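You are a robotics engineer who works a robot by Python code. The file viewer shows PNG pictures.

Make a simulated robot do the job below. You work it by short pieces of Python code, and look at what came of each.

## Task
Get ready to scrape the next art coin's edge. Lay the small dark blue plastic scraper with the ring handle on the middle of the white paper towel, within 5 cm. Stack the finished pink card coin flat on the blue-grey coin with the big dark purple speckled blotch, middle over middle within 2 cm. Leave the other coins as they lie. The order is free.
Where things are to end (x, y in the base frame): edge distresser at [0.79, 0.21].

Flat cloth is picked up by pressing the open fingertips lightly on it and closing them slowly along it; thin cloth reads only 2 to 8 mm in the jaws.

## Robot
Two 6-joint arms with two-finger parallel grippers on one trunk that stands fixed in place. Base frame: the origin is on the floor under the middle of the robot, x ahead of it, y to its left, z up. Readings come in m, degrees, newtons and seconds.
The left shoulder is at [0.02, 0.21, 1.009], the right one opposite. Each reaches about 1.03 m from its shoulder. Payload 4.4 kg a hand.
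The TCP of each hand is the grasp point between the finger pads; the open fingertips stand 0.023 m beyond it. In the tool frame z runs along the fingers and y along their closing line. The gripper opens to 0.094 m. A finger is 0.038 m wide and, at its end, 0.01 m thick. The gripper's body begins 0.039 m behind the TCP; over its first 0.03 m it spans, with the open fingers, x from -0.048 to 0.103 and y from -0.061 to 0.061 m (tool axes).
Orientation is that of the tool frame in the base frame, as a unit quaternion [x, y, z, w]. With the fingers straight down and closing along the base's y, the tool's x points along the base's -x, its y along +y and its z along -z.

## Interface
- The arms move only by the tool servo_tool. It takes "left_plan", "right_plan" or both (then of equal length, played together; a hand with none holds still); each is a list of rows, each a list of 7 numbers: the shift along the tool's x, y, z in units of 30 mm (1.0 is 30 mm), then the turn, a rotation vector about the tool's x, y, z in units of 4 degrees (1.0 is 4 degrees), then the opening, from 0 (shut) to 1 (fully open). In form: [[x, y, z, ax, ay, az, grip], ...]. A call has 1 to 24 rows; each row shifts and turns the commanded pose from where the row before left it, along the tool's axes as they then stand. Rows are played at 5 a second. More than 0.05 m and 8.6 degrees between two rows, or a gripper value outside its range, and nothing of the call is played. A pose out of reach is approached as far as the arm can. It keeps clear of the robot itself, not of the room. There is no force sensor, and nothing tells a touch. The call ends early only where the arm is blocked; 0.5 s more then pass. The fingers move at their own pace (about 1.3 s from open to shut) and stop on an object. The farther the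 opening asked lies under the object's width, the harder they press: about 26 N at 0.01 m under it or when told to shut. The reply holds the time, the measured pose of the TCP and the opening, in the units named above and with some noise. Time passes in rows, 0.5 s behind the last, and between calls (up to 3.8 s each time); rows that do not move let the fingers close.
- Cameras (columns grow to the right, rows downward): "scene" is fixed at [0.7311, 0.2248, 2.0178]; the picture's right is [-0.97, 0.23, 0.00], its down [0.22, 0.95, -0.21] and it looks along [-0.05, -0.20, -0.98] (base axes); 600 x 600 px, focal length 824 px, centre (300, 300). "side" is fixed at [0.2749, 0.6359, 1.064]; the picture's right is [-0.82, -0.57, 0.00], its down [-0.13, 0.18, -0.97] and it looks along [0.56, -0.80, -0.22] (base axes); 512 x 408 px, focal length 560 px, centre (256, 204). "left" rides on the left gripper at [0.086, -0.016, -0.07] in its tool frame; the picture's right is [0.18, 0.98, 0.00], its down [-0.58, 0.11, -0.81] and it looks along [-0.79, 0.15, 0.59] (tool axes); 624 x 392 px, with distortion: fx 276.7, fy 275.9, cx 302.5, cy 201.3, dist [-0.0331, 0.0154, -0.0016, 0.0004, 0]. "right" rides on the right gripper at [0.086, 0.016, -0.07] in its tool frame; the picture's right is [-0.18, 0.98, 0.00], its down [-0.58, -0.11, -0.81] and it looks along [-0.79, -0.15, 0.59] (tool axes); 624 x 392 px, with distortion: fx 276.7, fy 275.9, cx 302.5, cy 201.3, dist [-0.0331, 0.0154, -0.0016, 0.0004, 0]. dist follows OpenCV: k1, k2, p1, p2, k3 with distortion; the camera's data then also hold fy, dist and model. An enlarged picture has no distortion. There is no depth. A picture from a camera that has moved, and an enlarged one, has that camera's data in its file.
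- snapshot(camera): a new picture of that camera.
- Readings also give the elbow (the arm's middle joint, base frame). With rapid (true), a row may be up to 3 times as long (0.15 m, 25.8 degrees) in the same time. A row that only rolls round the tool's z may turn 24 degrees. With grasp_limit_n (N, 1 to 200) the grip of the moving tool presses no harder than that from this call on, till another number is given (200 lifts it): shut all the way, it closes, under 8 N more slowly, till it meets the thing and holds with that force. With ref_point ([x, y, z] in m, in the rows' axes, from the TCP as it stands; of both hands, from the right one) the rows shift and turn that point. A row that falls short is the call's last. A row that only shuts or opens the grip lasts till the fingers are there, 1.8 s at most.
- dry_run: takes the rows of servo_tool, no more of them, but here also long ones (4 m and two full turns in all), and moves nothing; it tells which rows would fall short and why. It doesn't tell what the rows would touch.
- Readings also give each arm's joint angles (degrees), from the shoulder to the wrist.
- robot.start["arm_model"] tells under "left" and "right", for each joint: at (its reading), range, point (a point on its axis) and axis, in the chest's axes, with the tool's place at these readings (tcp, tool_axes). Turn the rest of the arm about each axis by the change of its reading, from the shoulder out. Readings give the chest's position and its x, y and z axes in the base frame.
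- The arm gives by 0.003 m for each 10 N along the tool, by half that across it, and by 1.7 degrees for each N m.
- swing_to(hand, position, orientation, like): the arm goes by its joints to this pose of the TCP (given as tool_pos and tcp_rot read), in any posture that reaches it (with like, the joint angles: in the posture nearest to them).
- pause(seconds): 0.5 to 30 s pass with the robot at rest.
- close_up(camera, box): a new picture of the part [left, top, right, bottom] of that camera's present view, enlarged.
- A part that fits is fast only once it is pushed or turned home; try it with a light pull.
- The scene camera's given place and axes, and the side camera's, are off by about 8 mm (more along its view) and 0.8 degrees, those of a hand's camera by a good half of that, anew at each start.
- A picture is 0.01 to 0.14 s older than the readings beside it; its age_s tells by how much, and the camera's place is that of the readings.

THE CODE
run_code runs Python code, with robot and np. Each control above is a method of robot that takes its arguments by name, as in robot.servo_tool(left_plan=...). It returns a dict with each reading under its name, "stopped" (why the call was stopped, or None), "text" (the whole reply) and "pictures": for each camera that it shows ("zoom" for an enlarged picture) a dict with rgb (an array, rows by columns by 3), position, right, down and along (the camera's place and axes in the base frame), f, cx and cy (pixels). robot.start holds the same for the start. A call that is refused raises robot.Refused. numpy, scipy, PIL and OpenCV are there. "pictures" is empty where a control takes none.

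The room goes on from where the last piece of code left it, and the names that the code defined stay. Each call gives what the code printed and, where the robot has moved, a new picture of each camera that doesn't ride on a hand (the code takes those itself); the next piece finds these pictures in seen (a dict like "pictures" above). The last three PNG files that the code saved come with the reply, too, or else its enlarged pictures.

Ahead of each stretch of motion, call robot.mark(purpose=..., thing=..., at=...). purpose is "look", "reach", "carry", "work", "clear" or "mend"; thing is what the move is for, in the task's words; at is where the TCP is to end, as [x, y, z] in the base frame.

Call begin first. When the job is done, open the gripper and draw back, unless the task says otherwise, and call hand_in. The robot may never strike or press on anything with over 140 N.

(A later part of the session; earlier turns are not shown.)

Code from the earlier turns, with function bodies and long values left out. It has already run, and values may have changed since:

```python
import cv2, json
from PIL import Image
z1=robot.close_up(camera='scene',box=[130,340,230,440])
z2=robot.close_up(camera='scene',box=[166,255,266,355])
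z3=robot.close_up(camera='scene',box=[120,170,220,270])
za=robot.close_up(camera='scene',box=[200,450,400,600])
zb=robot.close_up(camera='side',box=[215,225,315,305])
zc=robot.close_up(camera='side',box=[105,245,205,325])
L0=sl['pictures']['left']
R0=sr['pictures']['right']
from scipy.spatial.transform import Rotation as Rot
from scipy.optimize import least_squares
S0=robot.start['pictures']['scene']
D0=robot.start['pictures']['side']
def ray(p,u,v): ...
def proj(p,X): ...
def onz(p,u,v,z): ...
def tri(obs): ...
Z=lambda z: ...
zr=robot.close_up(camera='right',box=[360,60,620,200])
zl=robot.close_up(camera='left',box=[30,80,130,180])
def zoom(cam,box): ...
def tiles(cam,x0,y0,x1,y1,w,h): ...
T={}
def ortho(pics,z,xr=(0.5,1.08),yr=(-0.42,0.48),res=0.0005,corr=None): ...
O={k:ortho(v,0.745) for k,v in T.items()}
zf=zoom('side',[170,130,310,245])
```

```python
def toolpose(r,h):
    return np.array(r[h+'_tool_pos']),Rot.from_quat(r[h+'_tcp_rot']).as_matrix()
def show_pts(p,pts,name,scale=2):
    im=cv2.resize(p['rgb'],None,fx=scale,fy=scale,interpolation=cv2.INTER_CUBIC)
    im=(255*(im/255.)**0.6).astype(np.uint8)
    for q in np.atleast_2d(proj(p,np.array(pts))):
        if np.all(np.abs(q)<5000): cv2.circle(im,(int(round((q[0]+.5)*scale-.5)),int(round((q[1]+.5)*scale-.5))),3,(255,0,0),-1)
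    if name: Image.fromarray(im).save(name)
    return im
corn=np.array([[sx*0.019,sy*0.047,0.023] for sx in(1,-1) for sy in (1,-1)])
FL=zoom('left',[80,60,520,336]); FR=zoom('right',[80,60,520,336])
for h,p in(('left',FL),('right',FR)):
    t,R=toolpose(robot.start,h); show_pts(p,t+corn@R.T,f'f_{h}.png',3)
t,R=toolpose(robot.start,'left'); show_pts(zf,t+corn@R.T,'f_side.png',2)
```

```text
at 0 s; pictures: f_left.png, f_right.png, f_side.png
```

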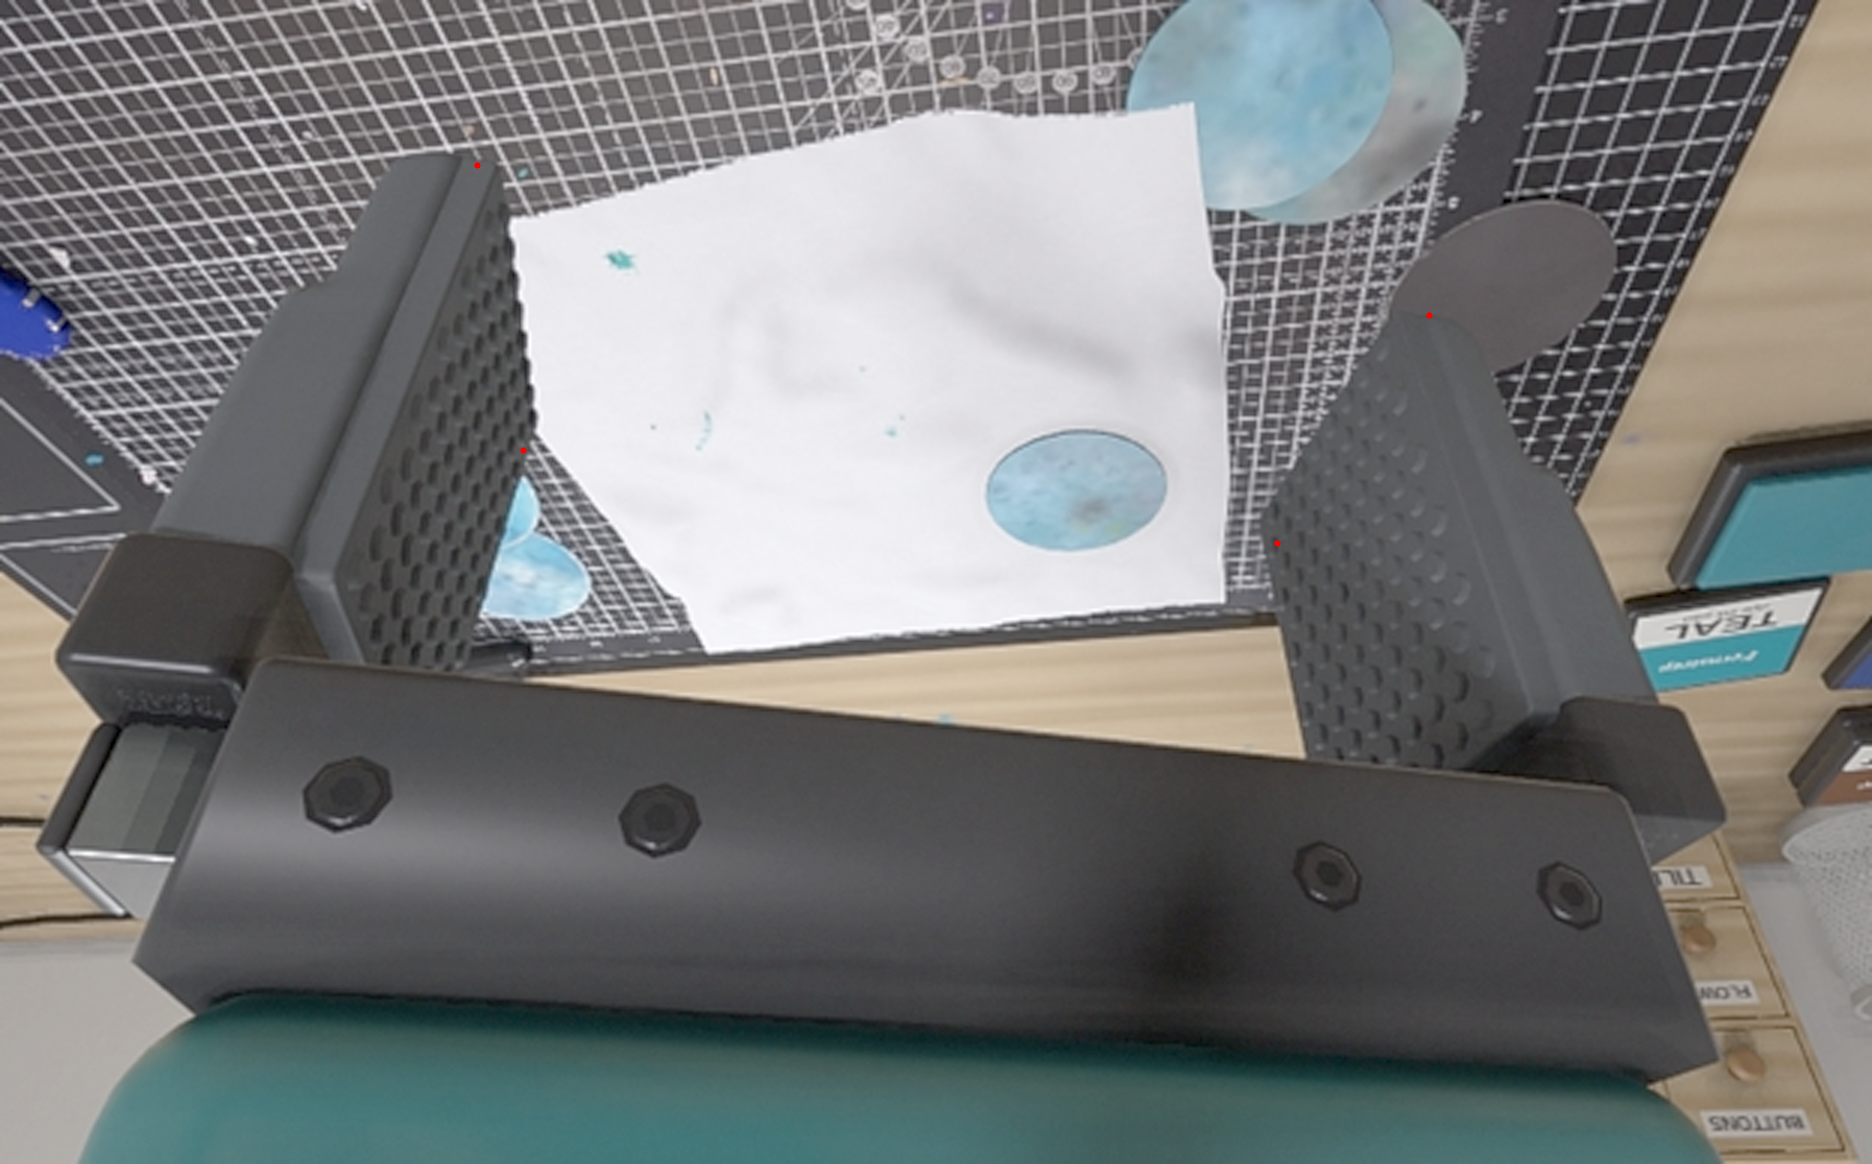

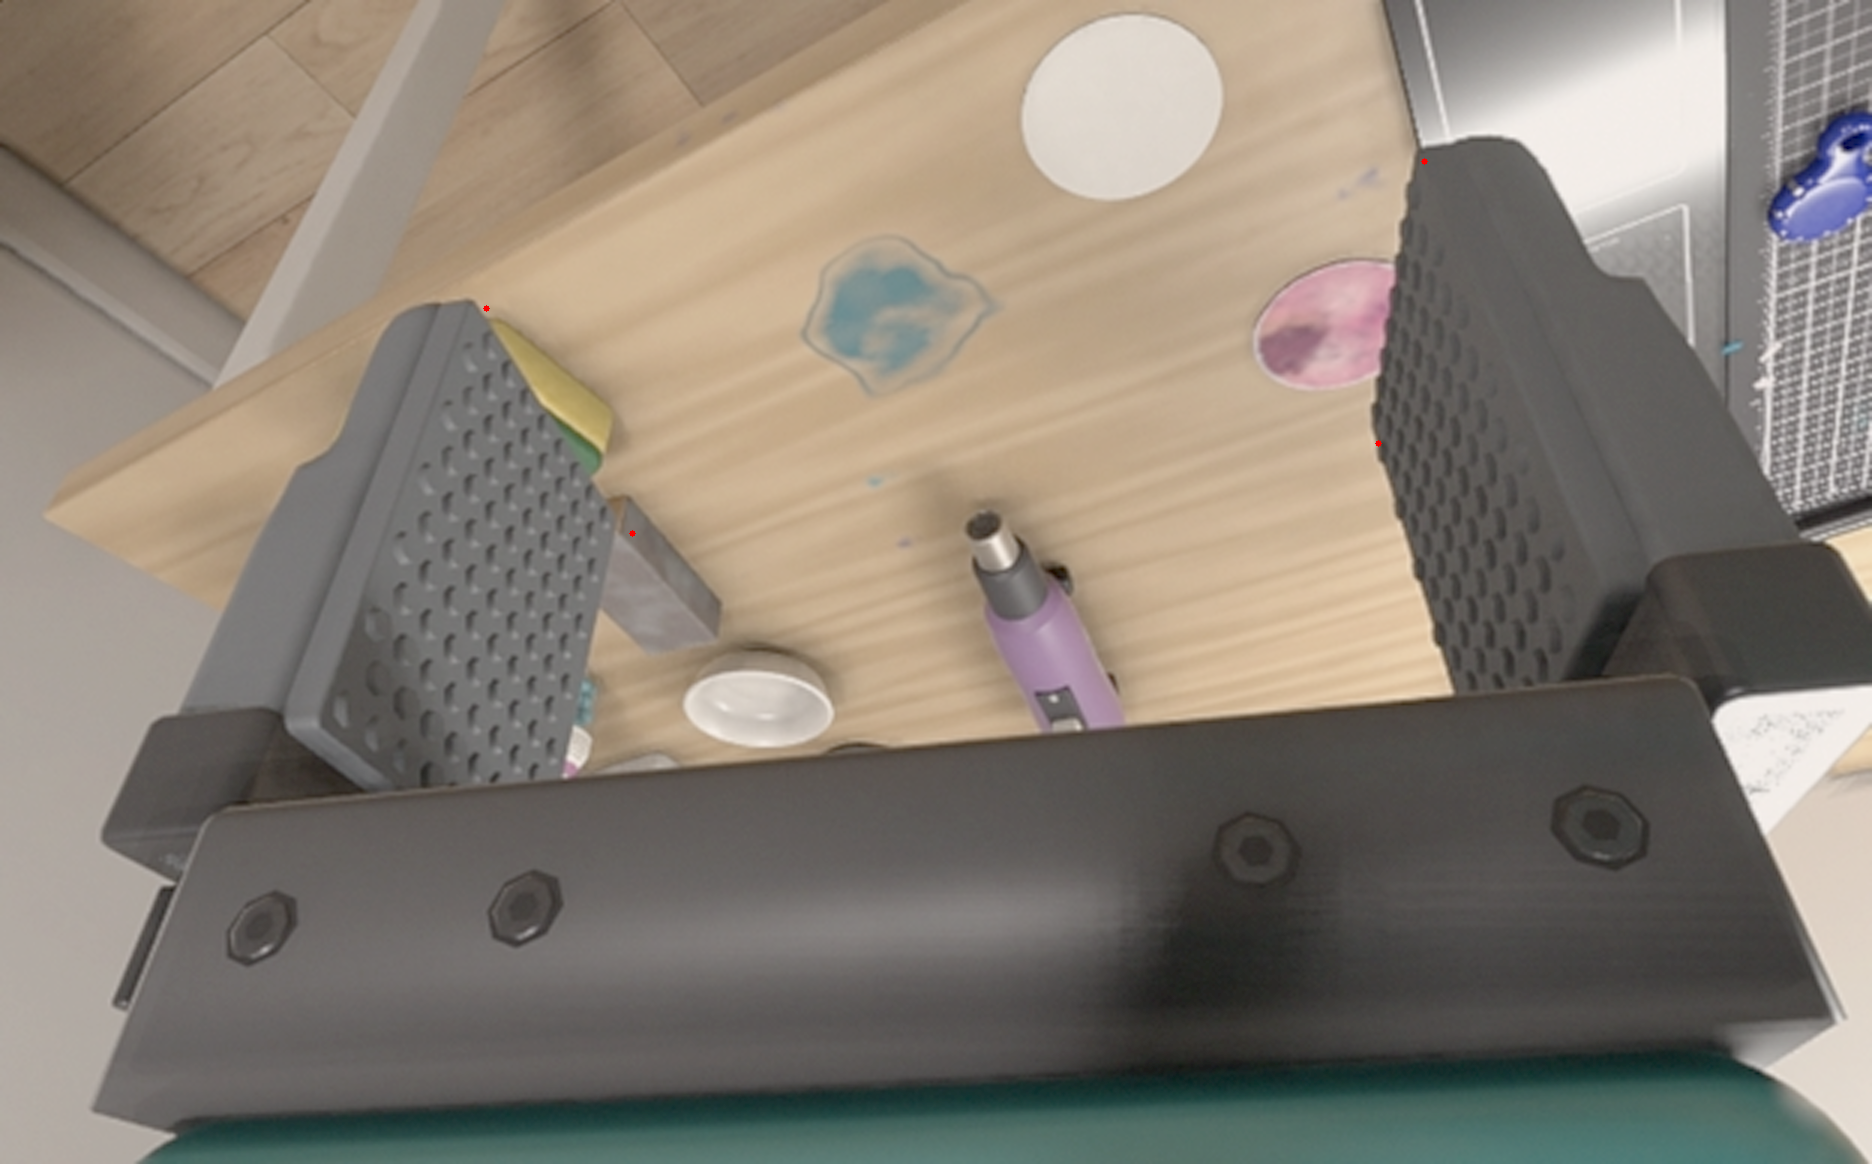

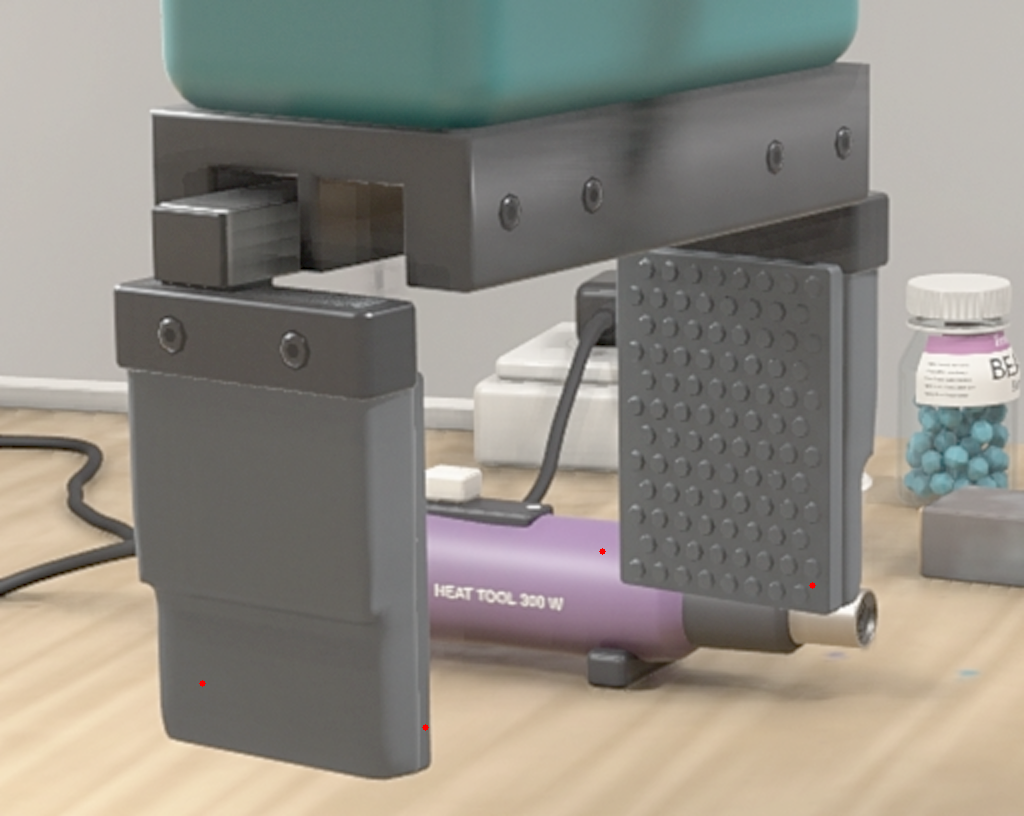

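```python
def o2w(c,r,z=0.745): return np.array([1.08-r*0.0005,0.48-c*0.0005,z])
feat={
'chip1':('A',dict(scene=(1040,595),side=(1047,636),left=(1023,637),right=(1014,636))),
'teal':('A',dict(scene=(1089,409),side=(1098,450),left=(1073,455),right=(1065,451))),
'n11':('A',dict(scene=(707,256),side=(709,298),left=(697,299),right=(688,297))),
'n12':('A',dict(scene=(755,239),side=(758,281),left=(746,284),right=(737,280))),
'n15':('A',dict(scene=(1110,790),side=(1120,832),left=(1091,831),right=(1083,834))),
'n10':('A',dict(scene=(866,874),side=(872,915),left=(848,912))),
'orange':('A',dict(scene=(432,895),side=(430,933),left=(414,926))),
'a45':('A',dict(scene=(599,793),side=(600,831),left=(583,826))),
'chip2':('A',dict(scene=(905,262),side=(910,302),right=(882,304))),
'n1':('A',dict(scene=(219,427),left=(210,456))),
'mf3':('G',dict(scene=(1245,779),side=(1250,828),right=(1222,827))),
'mf3b':('G',dict(scene=(1369,736),side=(1376,786),right=(1346,785))),
'mf2':('G',dict(scene=(1166,549),side=(1167,599),left=(1144,599),right=(1145,597))),
'mf2f':('G',dict(scene=(1222,306),side=(1221,357),left=(1200,364))),
'mf2g':('G',dict(scene=(1097,348),side=(1095,399),left=(1078,402))),
'tspot':('T',dict(scene=(1779,358),side=(1755,432),right=(1760,421))),
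'pspot':('T',dict(scene=(1772,266),side=(1746,342),right=(1753,331))),
'pspot2':('T',dict(scene=(1380,600),right=(1366,656))),
'blot':('T',dict(scene=(1703,613),side=(1700,680),right=(1698,673))),
'tspotL':('T',dict(scene=(429,151),left=(430,216))),
}
def hp(im):
    g=cv2.cvtColor(im,cv2.COLOR_RGB2LAB).astype(np.float32)
    return cv2.GaussianBlur(g,(0,0),1.0)
def match(ref,c0,im,c1,h=16,s=4):
    a=ref[c0[1]-h:c0[1]+h+1,c0[0]-h:c0[0]+h+1]; b=im[c1[1]-h-s:c1[1]+h+s+1,c1[0]-h-s:c1[0]+h+s+1]
    m=cv2.matchTemplate(b,a,cv2.TM_CCOEFF_NORMED); j,i=np.unravel_index(m.argmax(),m.shape)
    di=dj=0
    if 0<i<2*s: di=0.5*(m[j,i-1]-m[j,i+1])/(m[j,i-1]-2*m[j,i]+m[j,i+1])
    if 0<j<2*s: dj=0.5*(m[j-1,i]-m[j+1,i])/(m[j-1,i]-2*m[j,i]+m[j+1,i])
    return (c1[0]+i-s+di,c1[1]+j-s+dj),float(m.max())
HP={k:hp(v) for k,v in O.items()}
obs=[]  # (cam, pic, toolpose or None, key, direction in camera coords (x/z,y/z), sigma)
def camxy(p,X):
    d=X-p['position']; w=d@p['along']; return np.array([d@p['right']/w,d@p['down']/w])
TP0={h:toolpose(robot.start,h) for h in('left','right')}
PW={}
for n,(lv,d) in feat.items():
    PW[n]=(lv,o2w(*d['scene']))
    for cam,c in d.items():
        sc=1
        if cam!='scene': c,sc=match(HP['scene'],d['scene'],HP[cam],c)
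        if sc<0.6: print('weak',n,cam,sc); c=d[cam]
        p=T[cam][0]; X=o2w(*c)
        obs.append((cam,p,('W',n),camxy(p,X),0.0004/np.linalg.norm(X-p['position'])*(2 if lv=='T' or sc<0.6 else 1)))
def addg(cam,p,h,sc,d,sig):
    for k,(u,v) in d.items():
        u=(u+.5)/sc-.5; v=(v+.5)/sc-.5
        s=sig*(3 if k[0]=='pad' else 1.5 if k[0][0]=='b' else 1)
        obs.append((cam,p,('G',h,k),np.array([(u-p['cx'])/p['f'],(v-p['cy'])/p['f']]),s/sc/p['f']))
addg('left',FL,'left',3,{('so',1,-1):(346,794),('si',1,-1):(659,820),('si',1,1):(1327,876),('so',1,1):(1569,895),('bl',1,-1):(262,659),('bl',1,1):(1621,788),('bu',1,-1):(133,962),('bu',1,1):(1718,1060),('pad',1,-1):(490,150),('pad',-1,-1):(536,430),('pad',1,1):(1400,308),('pad',-1,1):(1260,520)},2)
addg('right',FR,'right',3,{('so',1,-1):(261,928),('si',1,-1):(525,907),('si',1,1):(1256,849),('so',1,1):(1600,827),('bl',1,-1):(207,811),('bl',1,1):(1694,675),('bu',1,-1):(94,1108),('bu',1,1):(1835,1017),('pad',1,-1):(474,297),('pad',-1,-1):(619,510),('pad',1,1):(1420,145),('pad',-1,1):(1372,418)},2)
addg('side',zf,'left',2,{('so',1,1):(510,211),('si',1,1):(593,194),('si',1,-1):(775,157),('so',1,-1):(843,142),('bl',1,1):(470,293),('bu',1,1):(471,138),('bu',1,-1):(869,64),('bu',-1,1):(151,110),('pad',1,-1):(833,614),('pad',-1,-1):(621,583),('pad',1,1):(431,769)},1.5)
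cams=['scene','side','left','right']
def cpose(p,c):
    B=np.c_[p['right'],p['down'],p['along']]
    U,_,Vt=np.linalg.svd(B); B=U@Vt
    return p['position']+B@c[:3],B@Rot.from_rotvec(c[3:]).as_matrix()
def solve(verbose=True):
    names=list(PW)
    def unpack(x):
        C={c:x[6*i:6*i+6] for i,c in enumerate(cams)}
        lv=dict(zip('AGT',x[24:27])); g=x[27:38]
        G={'so':(g[0],g[1],g[3]),'si':(g[0],g[2],g[3]),'bl':(g[4],g[5],g[6]),'bu':(g[4],g[5],g[7]),'pad':g[8:11]}
        P={}
        for i,n in enumerate(names):
            q=x[38+3*i:41+3*i]; P[n]=np.array([q[0],q[1],lv[PW[n][0]] if PW[n][0] in lv else q[2]])
        return C,lv,G,P
    def res(x):
        C,lv,G,P=unpack(x); r=[]
        for cam,p,key,xy,s in obs:
            o,B=cpose(p,C[cam])
            if key[0]=='W': X=P[key[1]]
            else:
                t,R=TP0[key[1]]; k=key[2]; X=t+R@(np.array(G[k[0]])*[k[1],k[2],1])
            d=B.T@(X-o); r+=list((d[:2]/d[2]-xy)/s)
        for c in cams:
            k=1 if c in('scene','side') else 0.5
            r+=list(C[c][:3]/(k*np.array([.006,.006,.01])))+list(C[c][3:]/np.radians(0.6*k))
        r+=list((np.array(G['pad'])-[0.019,0.047,0.023])/[0.0005,0.0004,0.0004])
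        r+=list((x[40::3]-0.745)/1.0)
        return np.array(r)
    x0=np.r_[np.zeros(24),.745,.743,.74,.026,.045,.025,-.048,.025,.055,-.039,-.06,.019,.047,.023,np.concatenate([PW[n][1] for n in names])]
    s=least_squares(res,x0,loss='soft_l1',x_scale=0.01)
    C,lv,G,P=unpack(s.x); cov=np.linalg.inv(s.jac.T@s.jac); sd=np.sqrt(np.diag(cov))
    if verbose:
        r=res(s.x); print('rms',np.sqrt(np.mean(r**2)))
        for i,o in enumerate(obs):
            if np.abs(r[2*i:2*i+2]).max()>2.5: print(' out',o[0],o[2],r[2*i:2*i+2])
        for c in cams: print(c,C[c][:3],np.degrees(C[c][3:]))
        print(lv,sd[24:27]); print({k:np.array(v) for k,v in G.items()}); print('chip1',P['chip1'],sd[38:40])
    return C,lv,G,P
C,lv,G,P=solve()
def fix(p,cam):
    o,B=cpose(p,C[cam]); q=dict(p); q.update(position=o,right=B[:,0],down=B[:,1],along=B[:,2]); return q
```

```text
weak teal side 0.08691250532865524
weak teal right 0.5318665504455566
weak tspotL left 0.07232666015625
rms 0.7518138105557854
 out left ('W', 'n1') [ 2.8024 -0.222 ]
 out scene ('W', 'blot') [-1.4888 -6.7149]
 out right ('W', 'blot') [ 2.5625 -2.1886]
scene [-0.0037  0.0027  0.0039] [0.0228 1.325  0.357 ]
side [ 0.0007 -0.0041  0.0045] [ 0.0661 -0.2505  0.4251]
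left [ 0.0007  0.0029 -0.0094] [-0.3567  0.1159 -0.3638]
right [ 0.0003  0.0017 -0.0014] [-0.1639  0.3248  0.2363]
{'A': np.float64(0.7566670012601624), 'G': np.float64(0.754495983580032), 'T': np.float64(0.7491576203216487)} [0.0006 0.0007 0.0009]
{'so': array([ 0.0264,  0.0394, -0.0485]), 'si': array([ 0.0264,  0.0216, -0.0485]), 'bl': array([ 0.0259,  0.047 , -0.0397]), 'bu': array([ 0.0259,  0.047 , -0.0586]), 'pad': array([0.0189, 0.0481, 0.0231])}
chip1 [ 0.7567 -0.0302  0.7567] [0.0006 0.0004]
at 0 s; pictures: none, as the robot has not moved
```

```python
def edge_pts(p,c,ax,n=72,w=8):
    # radial gradient search about an initial ellipse (centre c, half axes ax)
    im=cv2.GaussianBlur(cv2.cvtColor(p['rgb'],cv2.COLOR_RGB2LAB).astype(np.float32),(0,0),0.8)
    out=[]
    for a in np.linspace(0,2*np.pi,n,endpoint=False):
        b=np.array(c)+np.array([ax[0]*np.cos(a),ax[1]*np.sin(a)]); nn=np.array([np.cos(a)/ax[0],np.sin(a)/ax[1]]); nn/=np.linalg.norm(nn)
        ts=np.arange(-w,w,0.25); q=(b+ts[:,None]*nn).astype(np.float32)
        v=cv2.remap(im,q[:,0][None],q[:,1][None],cv2.INTER_LINEAR)[0]
        g=np.linalg.norm(v[4:]-v[:-4],axis=1); out.append(q[g.argmax()+2])
    return np.array(out,float)
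def fitcirc(p,pts,z):
    W=np.array([onz(p,u,v,z) for u,v in pts])[:,:2]
    s=least_squares(lambda x:(np.linalg.norm(W-x[:2],axis=1)-x[2])/0.0002,np.r_[W.mean(0),0.032],loss='cauchy'); return s.x
p=fix(Z(z3),'scene'); print('pink',fitcirc(p,edge_pts(p,(300,309),(119,115)),0.752))
p=fix(Z(z1),'scene'); print('target',fitcirc(p,edge_pts(p,(214,230),(124,124),w=5),0.7625))
print('ring',tri([(fix(Z(z2),'scene'),368,270),(fix(Z(zb),'side'),217,246),(fix(Z(zr),'right'),380,107),(fix(Z(zl),'left'),260,157)]))
print('body',tri([(fix(Z(z2),'scene'),277,301),(fix(Z(zb),'side'),148,234),(fix(Z(zr),'right'),364,143)]))
print('pink',tri([(fix(Z(z3),'scene'),300,309),(fix(Z(zb),'side'),315,132)]))
print('target',tri([(fix(Z(z1),'scene'),214,230),(fix(Z(zc),'side'),282,173),(fix(Z(zr),'right'),459,231)]))
print('towel dot',tri([(fix(Z(za),'scene'),151,222),(fix(T['left'][0],'left'),*proj(T['left'][0],o2w(536,583))),(fix(T['side'][0],'side'),*proj(T['side'][0],o2w(554,585)))]))
cs=np.array([onz(fix(S0,'scene'),u,v,0.759) for u,v in [(258,371),(146,461),(225,585),(344,490)]]); print(cs,cs.mean(0))
print('towel coin',onz(fix(Z(za),'scene'),146,370,0.762))
Oc=ortho(T['scene'],0.757,corr=lambda p:fix(p,'scene')); Image.fromarray(Oc).save('oc.png')
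zt=zoom('side',[125,255,205,305]); Image.fromarray(zt['rgb']).resize((1536,1224),Image.LANCZOS).save('zt.png')
zs=zoom('side',[222,232,302,292]); Image.fromarray(zs['rgb']).resize((1536,1224),Image.LANCZOS).save('zs.png')
```

```text
pink [ 0.8161 -0.2018  0.0318]
target [0.8728 0.0432 0.0313]
ring (array([ 0.7556, -0.0529,  0.764 ]), [0.0003, 0.0004, 0.0003, 0.0006])
body (array([ 0.7802, -0.0509,  0.7636]), [0.0005, 0.0005, 0.0005])
pink (array([ 0.8161, -0.202 ,  0.7509]), [0.0, 0.0])
target (array([0.8721, 0.0437, 0.7604]), [0.0011, 0.0005, 0.0014])
towel dot (array([0.7803, 0.2119, 0.7584]), [0.0002, 0.0001, 0.0002])
[[0.7343 0.0649 0.759 ]
 [0.9268 0.1568 0.759 ]
 [0.8514 0.3565 0.759 ]
 [0.6506 0.2678 0.759 ]] [0.7908 0.2115 0.759 ]
towel coin [0.7986 0.2805 0.762 ]
at 0 s; pictures: oc.png, zt.png, zs.png
```

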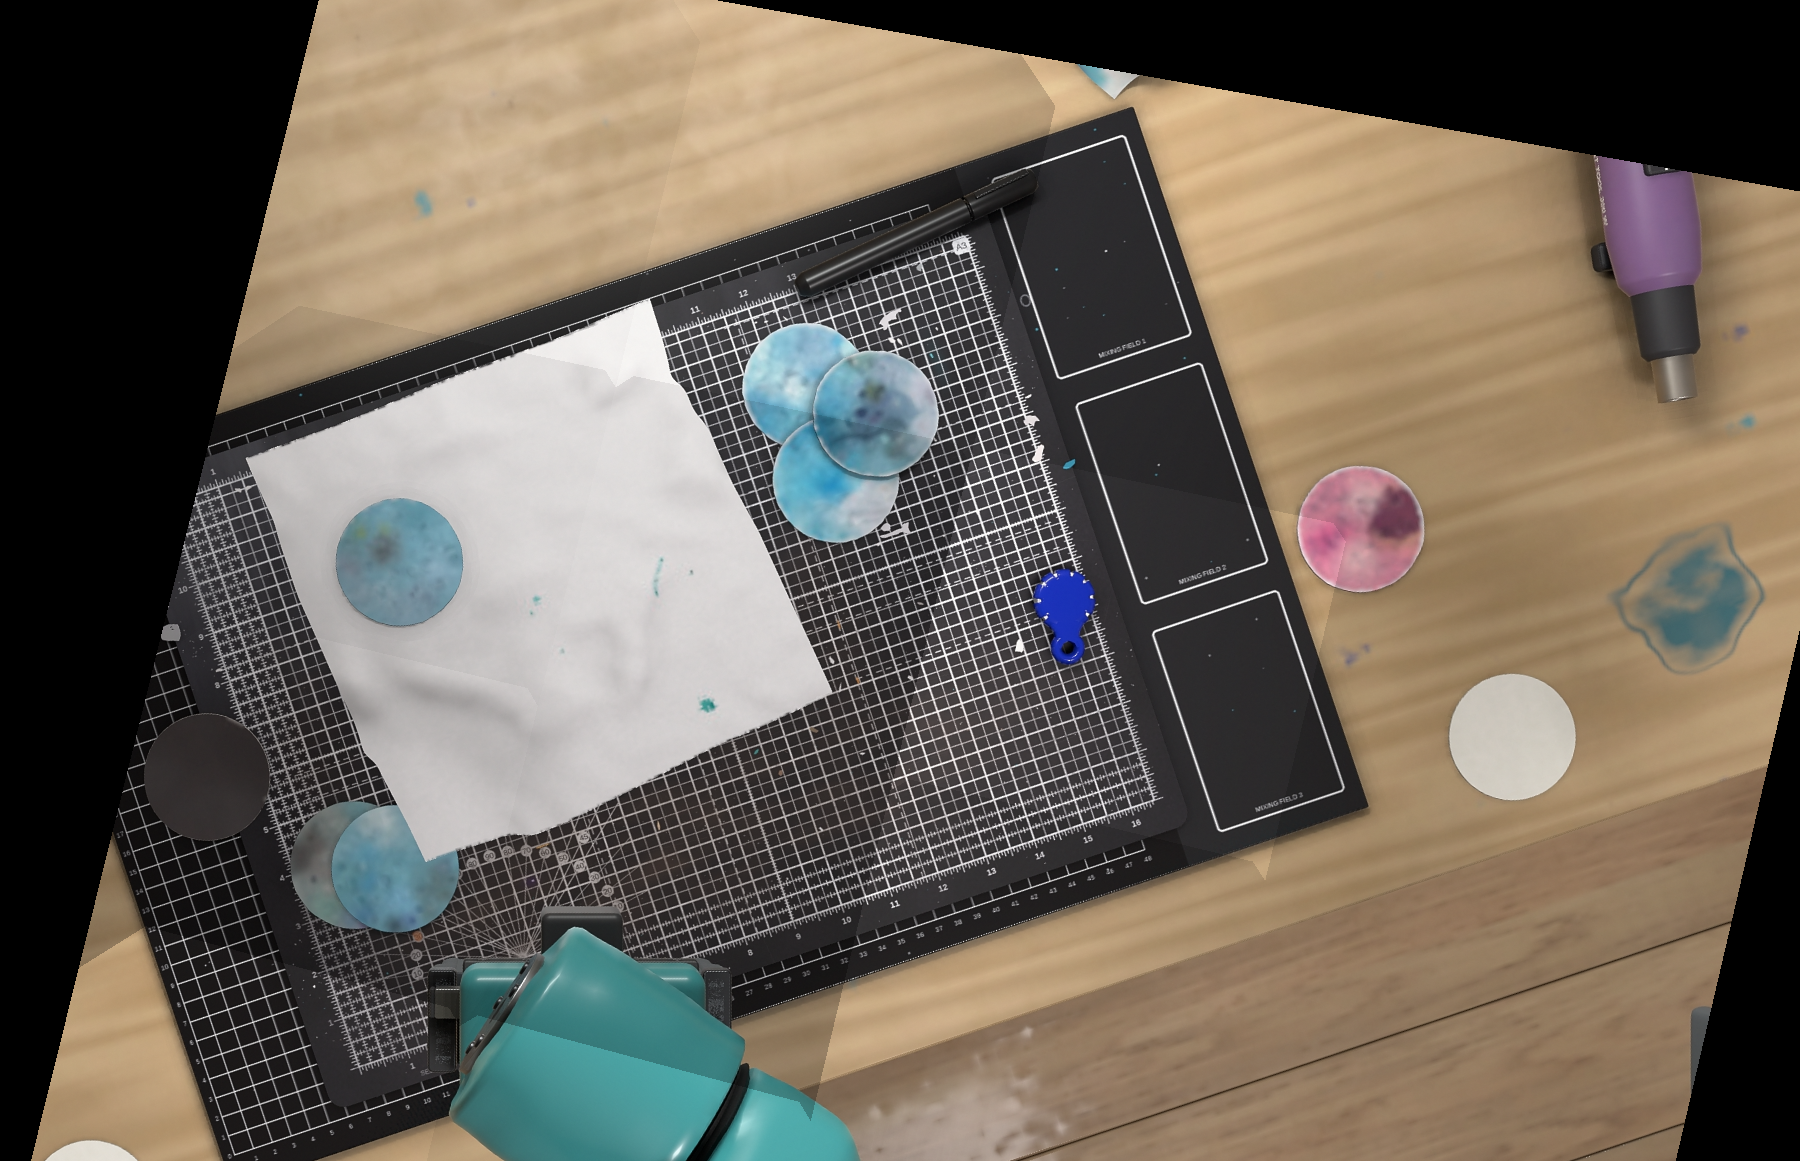

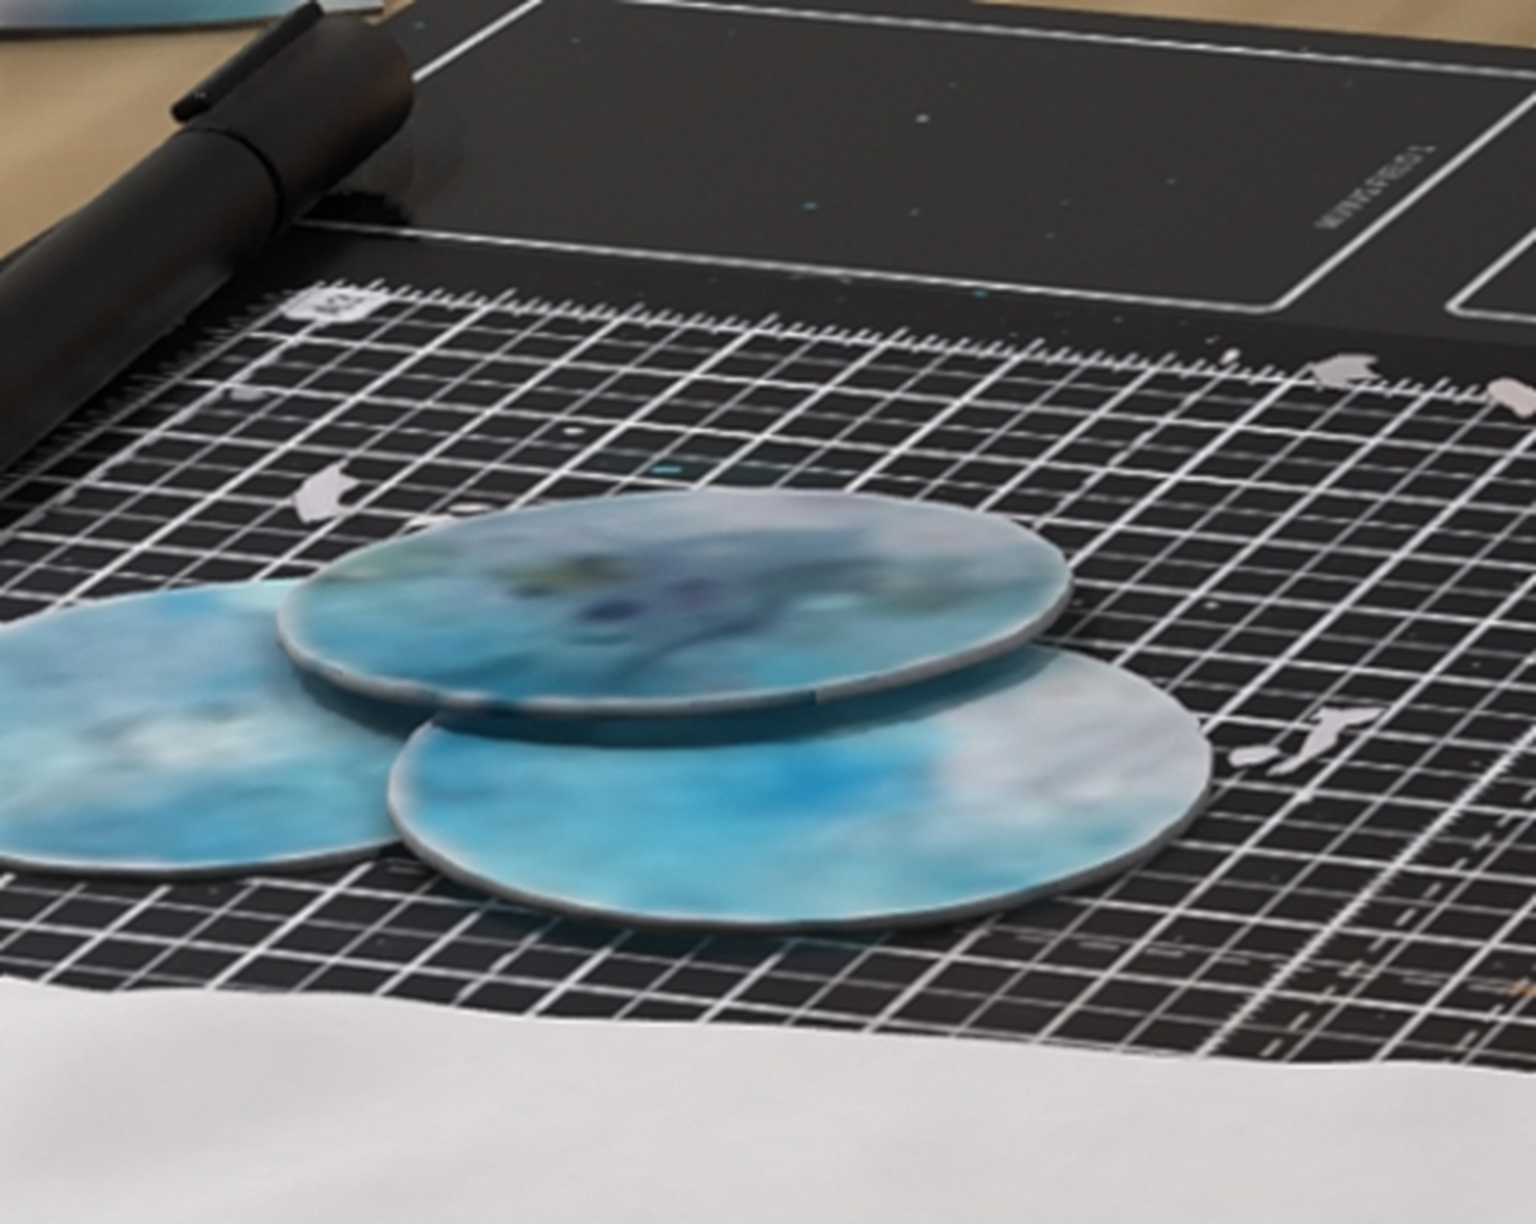

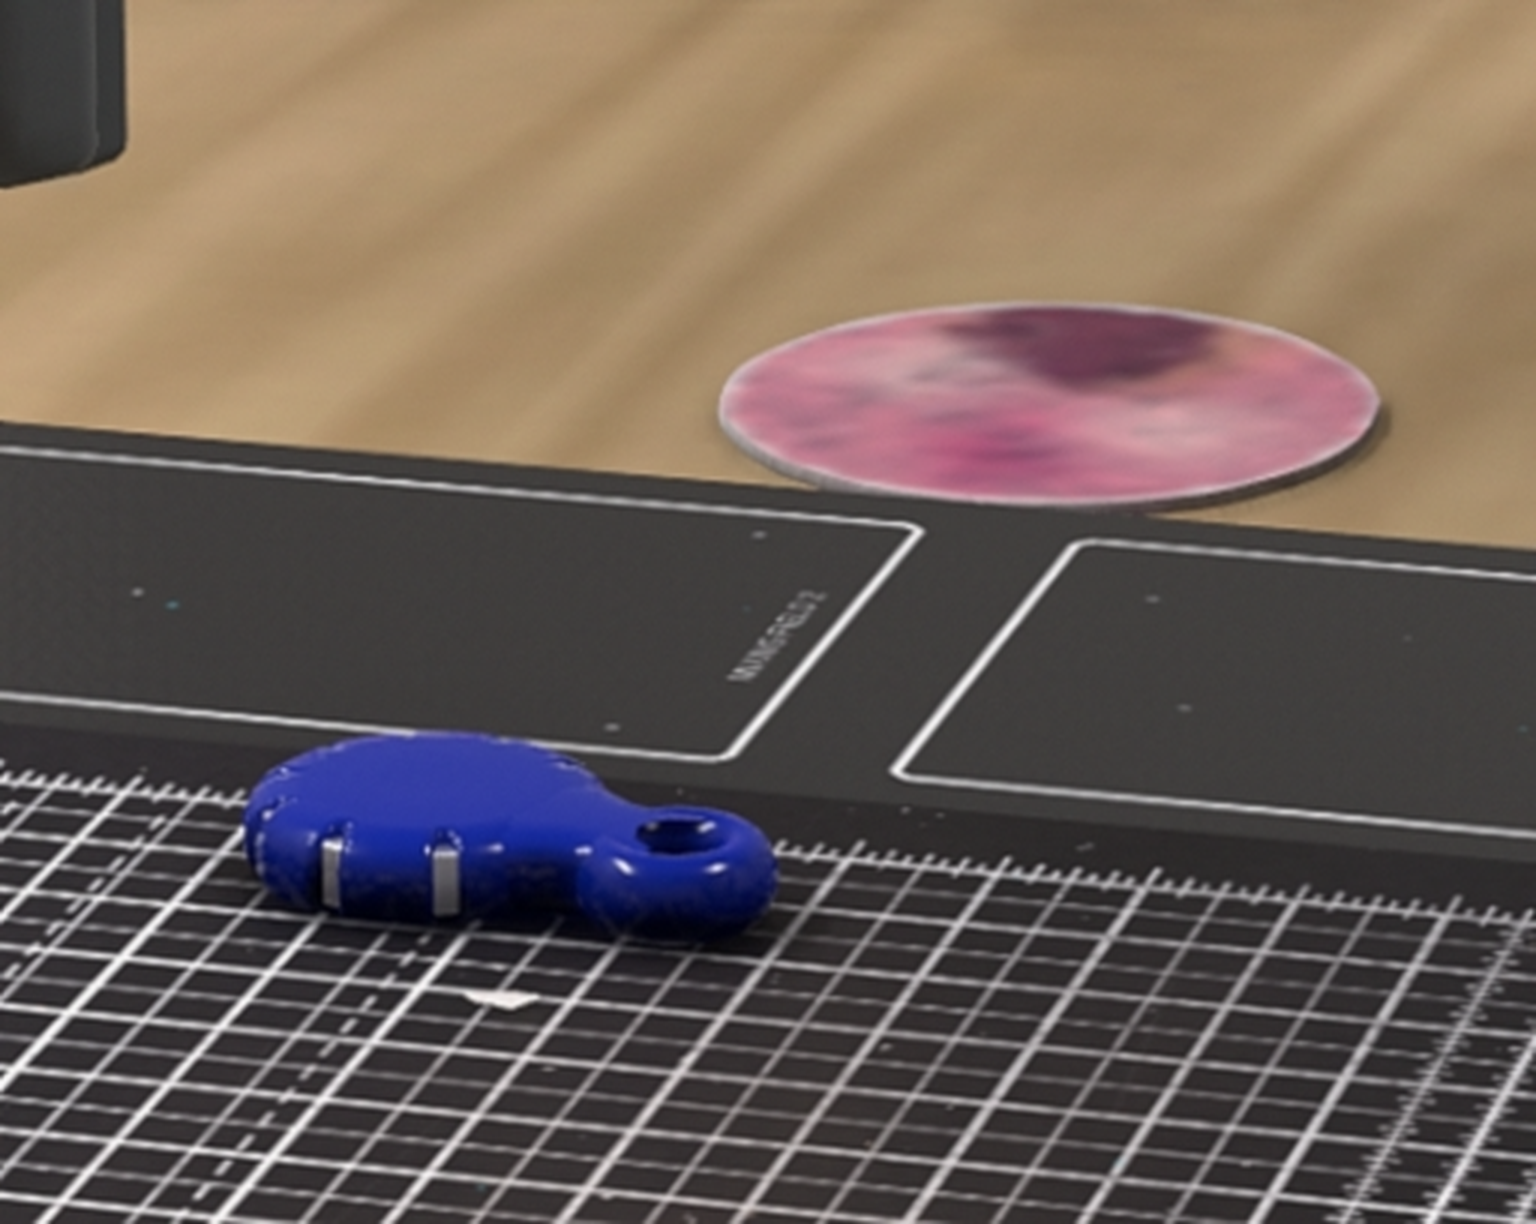

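```python
AM=robot.start['arm_model']; chest=np.array(robot.start['chest position'])
def fk(h,q):
    m=AM[h]; R=np.eye(3); t=np.zeros(3)
    for i in range(7):
        a=np.array(m['axis'][i]); 
        if np.linalg.norm(a)<0.5: continue
        Ri=Rot.from_rotvec(a/np.linalg.norm(a)*np.radians(q[i]-m['at'][i])).as_matrix(); p=np.array(m['point'][i])
        t=t+R@(p-Ri@p); R=R@Ri
    return chest+R@np.array(m['tcp'])+t, R@np.array(m['tool_axes']).T
def ik(h,pos,R,q0=None):
    m=AM[h]; idx=[0,1,3,4,5,6]; q0=np.array(m['at'] if q0 is None else q0,float); rg=np.array(m['range'])[idx]
    def f(x):
        q=np.zeros(7); q[idx]=x; p,Rm=fk(h,q); return np.r_[(p-pos)*1000,Rot.from_matrix(Rm@R.T).as_rotvec()*300]
    s=least_squares(f,np.clip(q0[idx],rg[:,0]+.01,rg[:,1]-.01),bounds=(rg[:,0],rg[:,1])); q=np.zeros(7); q[idx]=s.x
    return q.round(1),round(float(np.linalg.norm(s.fun)),2)
Rd=np.diag([-1.,1,-1])
def ori(yaw,lean=0,az=0):
    # yaw about vertical, then lean so fingers point towards azimuth az
    ax=np.array([np.sin(np.radians(az)),-np.cos(np.radians(az)),0])
    return Rot.from_rotvec(ax*np.radians(lean)).as_matrix()@Rot.from_euler('z',yaw,degrees=True).as_matrix()@Rd
tgt=np.array([0.8728,0.0432,0.763]); pink=np.array([0.8161,-0.2018,0.7495])
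for h,az in(('right',16.5),('left',-11)):
  for lean in(0,4,8,12,16,20):
    R=ori(az,lean,az); print(h,lean,ik(h,tgt-R[:,2]*0.023,R))
for yaw in(-71.5,-50,108):
    R=ori(yaw); print('pink',yaw,ik('right',pink+[0,0,.023],R),ik('right',pink+[0,0,.1],R))
R=ori(0); print('scr L',ik('left',np.array([.78,-.051,.781]),R),ik('left',np.array([.78,-.051,.84]),R)); print('scr R',ik('right',np.array([.78,-.051,.781]),R),ik('right',np.array([.79,.21,.783]),R))
# target plane
def ell_pts(p,seed,w=4):
    e=cv2.fitEllipse(np.array(seed,np.float32)); (cx,cy),(a,b),an=e; an=np.radians(an)
    return np.array([[cx+a/2*np.cos(t)*np.cos(an)-b/2*np.sin(t)*np.sin(an),cy+a/2*np.cos(t)*np.sin(an)+b/2*np.sin(t)*np.cos(an)] for t in np.linspace(0,2*np.pi,36,endpoint=False)])
sp=(np.array([(279,622),(330,570),(450,522),(600,495),(760,487),(900,497),(1020,528),(1072,577),(1020,630),(900,673),(760,697),(600,703),(450,691),(330,664)])+.5)/3-.5
views=[(fix(zt,'side'),sp),(fix(Z(z1),'scene'),edge_pts(Z(z1),(214,230),(124,124),w=5,n=24))]
def fitdisc(views,x0,r0=None):
    def f(x):
        n=np.array([-x[3],-x[4],1]); n/=np.linalg.norm(n); r=[]
        for p,pts in views:
            for u,v in pts:
                o,d=ray(p,u,v); X=o+d*((x[:3]-o)@n)/(d@n); r.append((np.linalg.norm(X-x[:3])-x[5])/0.0003)
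        return np.array(r)
    s=least_squares(f,x0,loss='cauchy',x_scale=[.001]*3+[.03,.03,.001]); return s.x
print('target disc (c, dz/dx, dz/dy, r)',fitdisc(views,np.r_[tgt,0,0,.0318]))
```

```text
right 0 (array([-19.1,  93.4,   0. ,  15.1, -20. ,  75.4,   7.8]), 37.13)
right 4 (array([-19.1,  93.5,   0. ,  15.2, -20.3,  72.4,   7.9]), 25.13)
right 8 (array([-19. ,  93.6,   0. ,  15.3, -20.7,  69.4,   8. ]), 13.21)
right 12 (array([-18.9,  93.7,   0. ,  15.4, -21.1,  66.2,   8.2]), 1.39)
right 16 (array([-18.8,  85.3,   0. ,  35.5, -24.7,  51.6,  13.8]), 0.0)
right 20 (array([-18.6,  81.7,   0. ,  45.1, -28.7,  42.4,  18.2]), 0.0)
left 0 (array([-13.9,  91.6,   0. ,  15.1, -20.2,  77. ,   7.8]), 19.43)
left 4 (array([-13.8,  91.7,   0. ,  15.2, -20.5,  74.1,   7.9]), 7.4)
left 8 (array([-13.7,  86. ,   0. ,  28.5, -22.2,  63.7,  11. ]), 0.0)
left 12 (array([-13.7,  81. ,   0. ,  40.7, -25. ,  53.2,  14.8]), 0.0)
left 16 (array([-13.5,  77.9,   0. ,  49. , -28.5,  44.7,  18.7]), 0.0)
left 20 (array([-13.2,  75.5,   0. ,  55.9, -33.4,  37. ,  23.6]), 0.0)
pink -71.5 (array([ -3.7,  71.6,   0. ,  55.6, -24.2,  56.7,  89.3]), 0.0) (array([ -5.6,  66. ,   0. ,  56.1, -22.8,  61.9,  88.7]), 0.0)
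pink -50 (array([ -3.7,  71.6,   0. ,  55.6, -24.2,  56.7,  67.8]), 0.0) (array([ -5.6,  66. ,   0. ,  56.1, -22.8,  61.9,  67.2]), 0.0)
pink 108 (array([ -3.7,  71.6,   0. ,  55.6, -24.2,  56.6, -90.2]), 0.0) (array([ -5.6,  66. ,   0. ,  56.1, -22.8,  61.9, -90.8]), 0.0)
scr L (array([-21.4,  78.5,   0. ,  52.2, -21.9,  58.8,  34.4]), 0.0) (array([-22.8,  74.3,   0. ,  52.7, -20.8,  62.7,  34. ]), 0.0)
scr R (array([-14.6,  71.6,   0. ,  63.2, -24.5,  53.1,  30.8]), 0.0) (array([-30.8,  97.5,   0. ,  14.7, -18. ,  76.3,  35.9]), 26.7)
target disc (c, dz/dx, dz/dy, r) [ 0.873   0.0429  0.7605 -0.0407  0.0696  0.0316]
at 0 s; pictures: none, as the robot has not moved
```

```python
from scipy.spatial.transform import Slerp
from scipy.interpolate import PchipInterpolator
CMD={h:[TP0[h][0].copy(),TP0[h][1].copy(),1.0] for h in TP0}
def bez(ctrl,s):
    c=[np.array(x,float) for x in ctrl]
    while len(c)>1: c=[a*(1-s)+b*s for a,b in zip(c[:-1],c[1:])]
    return c[0]
def ease(n): 
    t=np.arange(1,n+1)/n; return 0.5-0.5*np.cos(np.pi*t)
def path(h,ctrl,R1,g1,n,rs=(0,1),gs=(0,1),start=None):
    p0,R0_,g0=start or CMD[h]; sl=Slerp([0,1],Rot.from_matrix([R0_,R1])); out=[]
    ss=np.linspace(0,1,400); pts=np.array([bez([p0]+list(ctrl),s) for s in ss]); L=np.r_[0,np.cumsum(np.linalg.norm(np.diff(pts,axis=0),axis=1))]+ss*1e-9
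    for e in ease(n):
        p=np.array([np.interp(e*L[-1],L,pts[:,k]) for k in range(3)])
        a=np.clip((e-rs[0])/(rs[1]-rs[0]),0,1); b=np.clip((e-gs[0])/(gs[1]-gs[0]),0,1)
        out.append([p,sl(a).as_matrix(),g0+(g1-g0)*b])
    return out
def rows(h,poses):
    p,R,_=CMD[h]; out=[]
    for p1,R1,g in poses:
        d=R.T@(p1-p); w=np.degrees(Rot.from_matrix(R.T@R1).as_rotvec())
        assert np.linalg.norm(d)<0.0495 and np.linalg.norm(w)<8.55,(d,w)
        out.append([float(x) for x in np.r_[d/0.03,w/4,g]]); p,R=p1,R1
    return out
def go(h,poses,**kw):
    global last
    r=robot.servo_tool(**{h+'_plan':rows(h,poses)},**kw); last=r
    CMD[h]=[poses[-1][0].copy(),poses[-1][1].copy(),poses[-1][2]]
    t,R=toolpose(r,h)
    print('t',r['time_s'],'stopped',r['stopped'],'pos',t,'err mm',(t-CMD[h][0])*1000,'rot err',np.degrees(Rot.from_matrix(R@CMD[h][1].T).as_rotvec()),'open',r[h+'_opening'],r[h+'_joint angles'])
    return r
Rs=ori(4)
pre=np.array([0.777,-0.051,0.815])
ps=path('left',[[0.72,0.03,0.935],[0.777,-0.051,0.89],pre],Rs,0.58,12)
print(robot.dry_run(left_plan=rows('left',ps))['text'])
robot.mark(purpose='reach',thing='small dark blue plastic scraper',at=[0.777,-0.051,0.781])
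r=go('left',ps); print(r['text'])
h1=zoom('left',[180,20,440,183]); hh=fix(h1,'left')
show_pts(hh,[[0.7556,-0.0529,0.764],[0.7802,-0.0509,0.7636],P['chip1'],P['teal'],P['mf2']],'h1.png')
```

```text
every row is in reach
t 3.0 stopped None pos [ 0.7758 -0.0528  0.813 ] err mm [-1.2 -1.8 -2. ] rot err [0.3397 0.1266 0.0131] open 0.0536 [-22.4, 75.4, 0.0, 54.3, -21.6, 60.3, 38.8]
time_s: 3.0
left_tool_pos: [0.7758, -0.0528, 0.813]
left_tcp_rot: [-0.035, 0.999, 0.003, -0.001]
left_opening: 0.0536
left_joint angles: [-22.4, 75.4, 0.0, 54.3, -21.6, 60.3, 38.8]
left_elbow: [0.4487, 0.0685, 1.1422]
right_tool_pos: [0.5871, -0.3125, 1.0147]
right_tcp_rot: [0.0, 1.0, 0.001, 0.0]
right_opening: 0.0941
right_joint angles: [-3.1, 25.9, 0.0, 106.2, -25.8, 51.9, 19.9]
right_elbow: [0.262, -0.335, 1.3924]
left joints allow a turn about the tool's z of: [210.0, -130.0]
chest position: [-0.0005, -0.0, 1.0095]
chest axes: [[1.0, 0.0, 0.0], [0.0, 1.0, 0.0], [0.0, 0.0, 1.0]]
at 3 s; pictures: scene, side, h1.png
```

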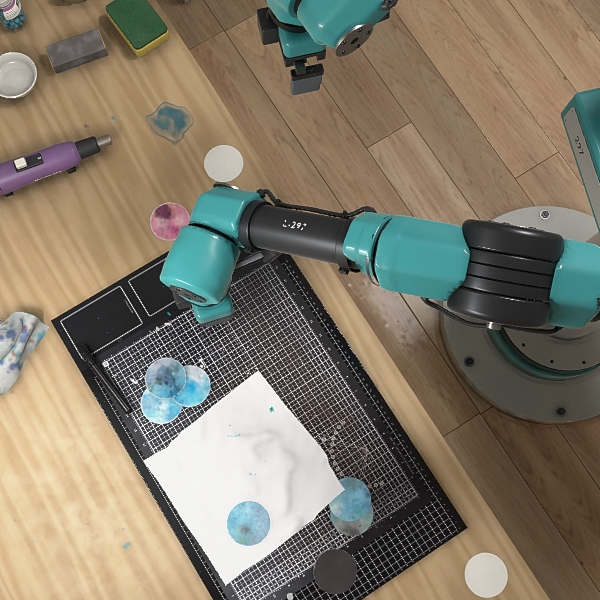

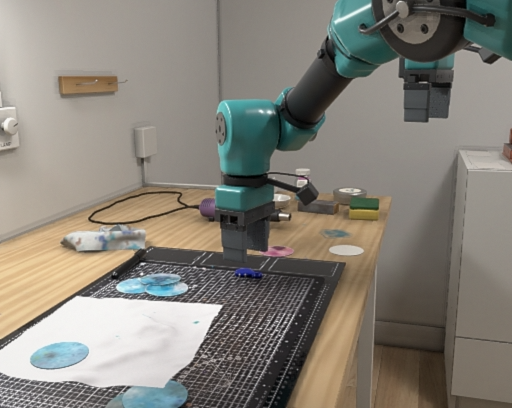

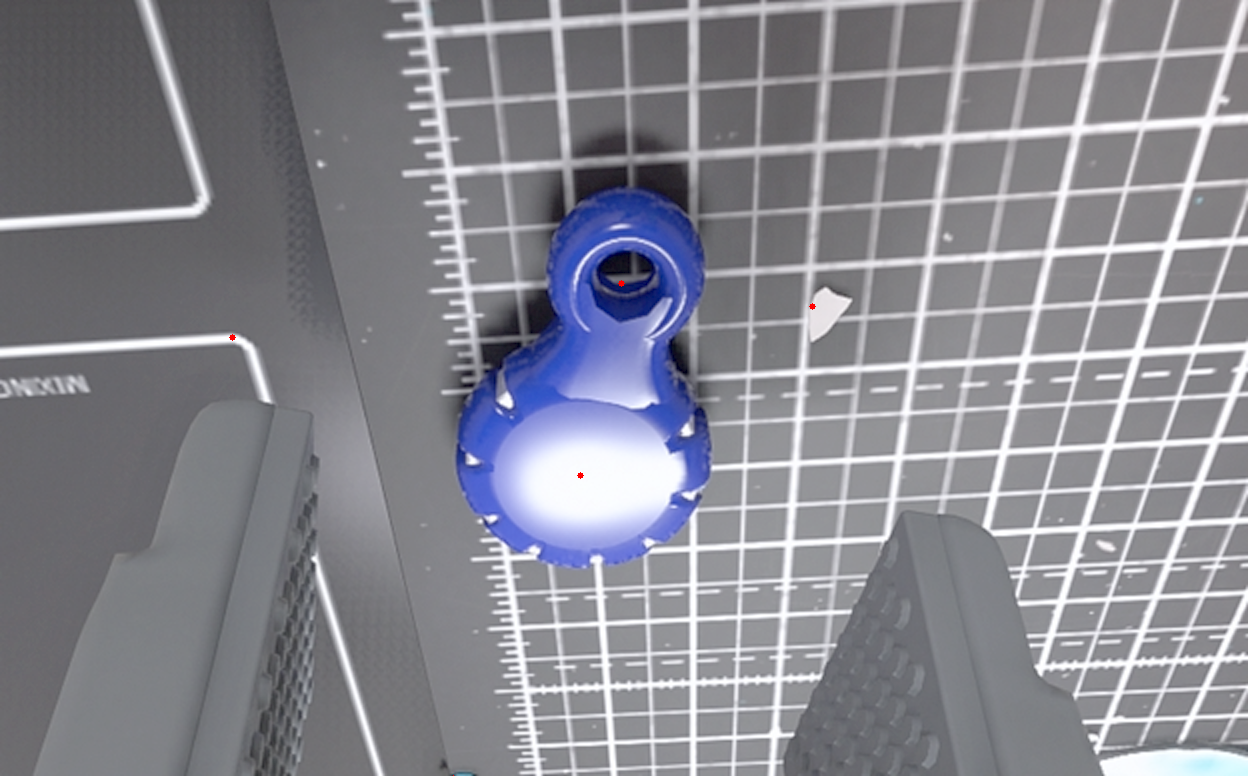

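```python
s=robot.snapshot(camera='left'); print(s['text'])
print(h1['position'],s['pictures']['left']['position'])
def addw(cam,p,name,u,v,sc=1,sig=0.0003):
    u=(u+.5)/sc-.5; v=(v+.5)/sc-.5
    obs.append((cam,p,('W',name),np.array([(u-p['cx'])/p['f'],(v-p['cy'])/p['f']]),sig/np.linalg.norm(P[name]-p['position'])))
T1=tiles('left',0,0,624,250,312,196)
Oa=ortho(T['scene'],0.7567,corr=lambda p:fix(p,'scene')); Ob=ortho(T1,0.7567,corr=lambda p:fix(p,'left'))
Image.fromarray(np.hstack([Oa[250:900,700:1500],Ob[250:900,700:1500]])).save('cmp.png')
Ha,Hb=hp(Oa),hp(Ob)
for n in ['chip1','mf2','mf3','mf3b','n15','pspot2']:
    X=P[n]; c=(int(round((0.48-X[1])/.0005)),int(round((1.08-X[0])/.0005)))
    c2,sc=match(Ha,c,Hb,c,s=8); print(n,np.array(c2)-c,sc)
```

```text
taken
[ 0.6911 -0.0743  0.8844] [ 0.6911 -0.0743  0.8844]
chip1 [-1.3535  0.1939] 0.9446731209754944
mf2 [-0.4459  2.7537] 0.9309161901473999
mf3 [-8 -8] 0.0
mf3b [-8 -8] 0.0
n15 [-8 -8] 0.0
pspot2 [-8 -8] 0.18444310128688812
at 3 s; pictures: cmp.png
```

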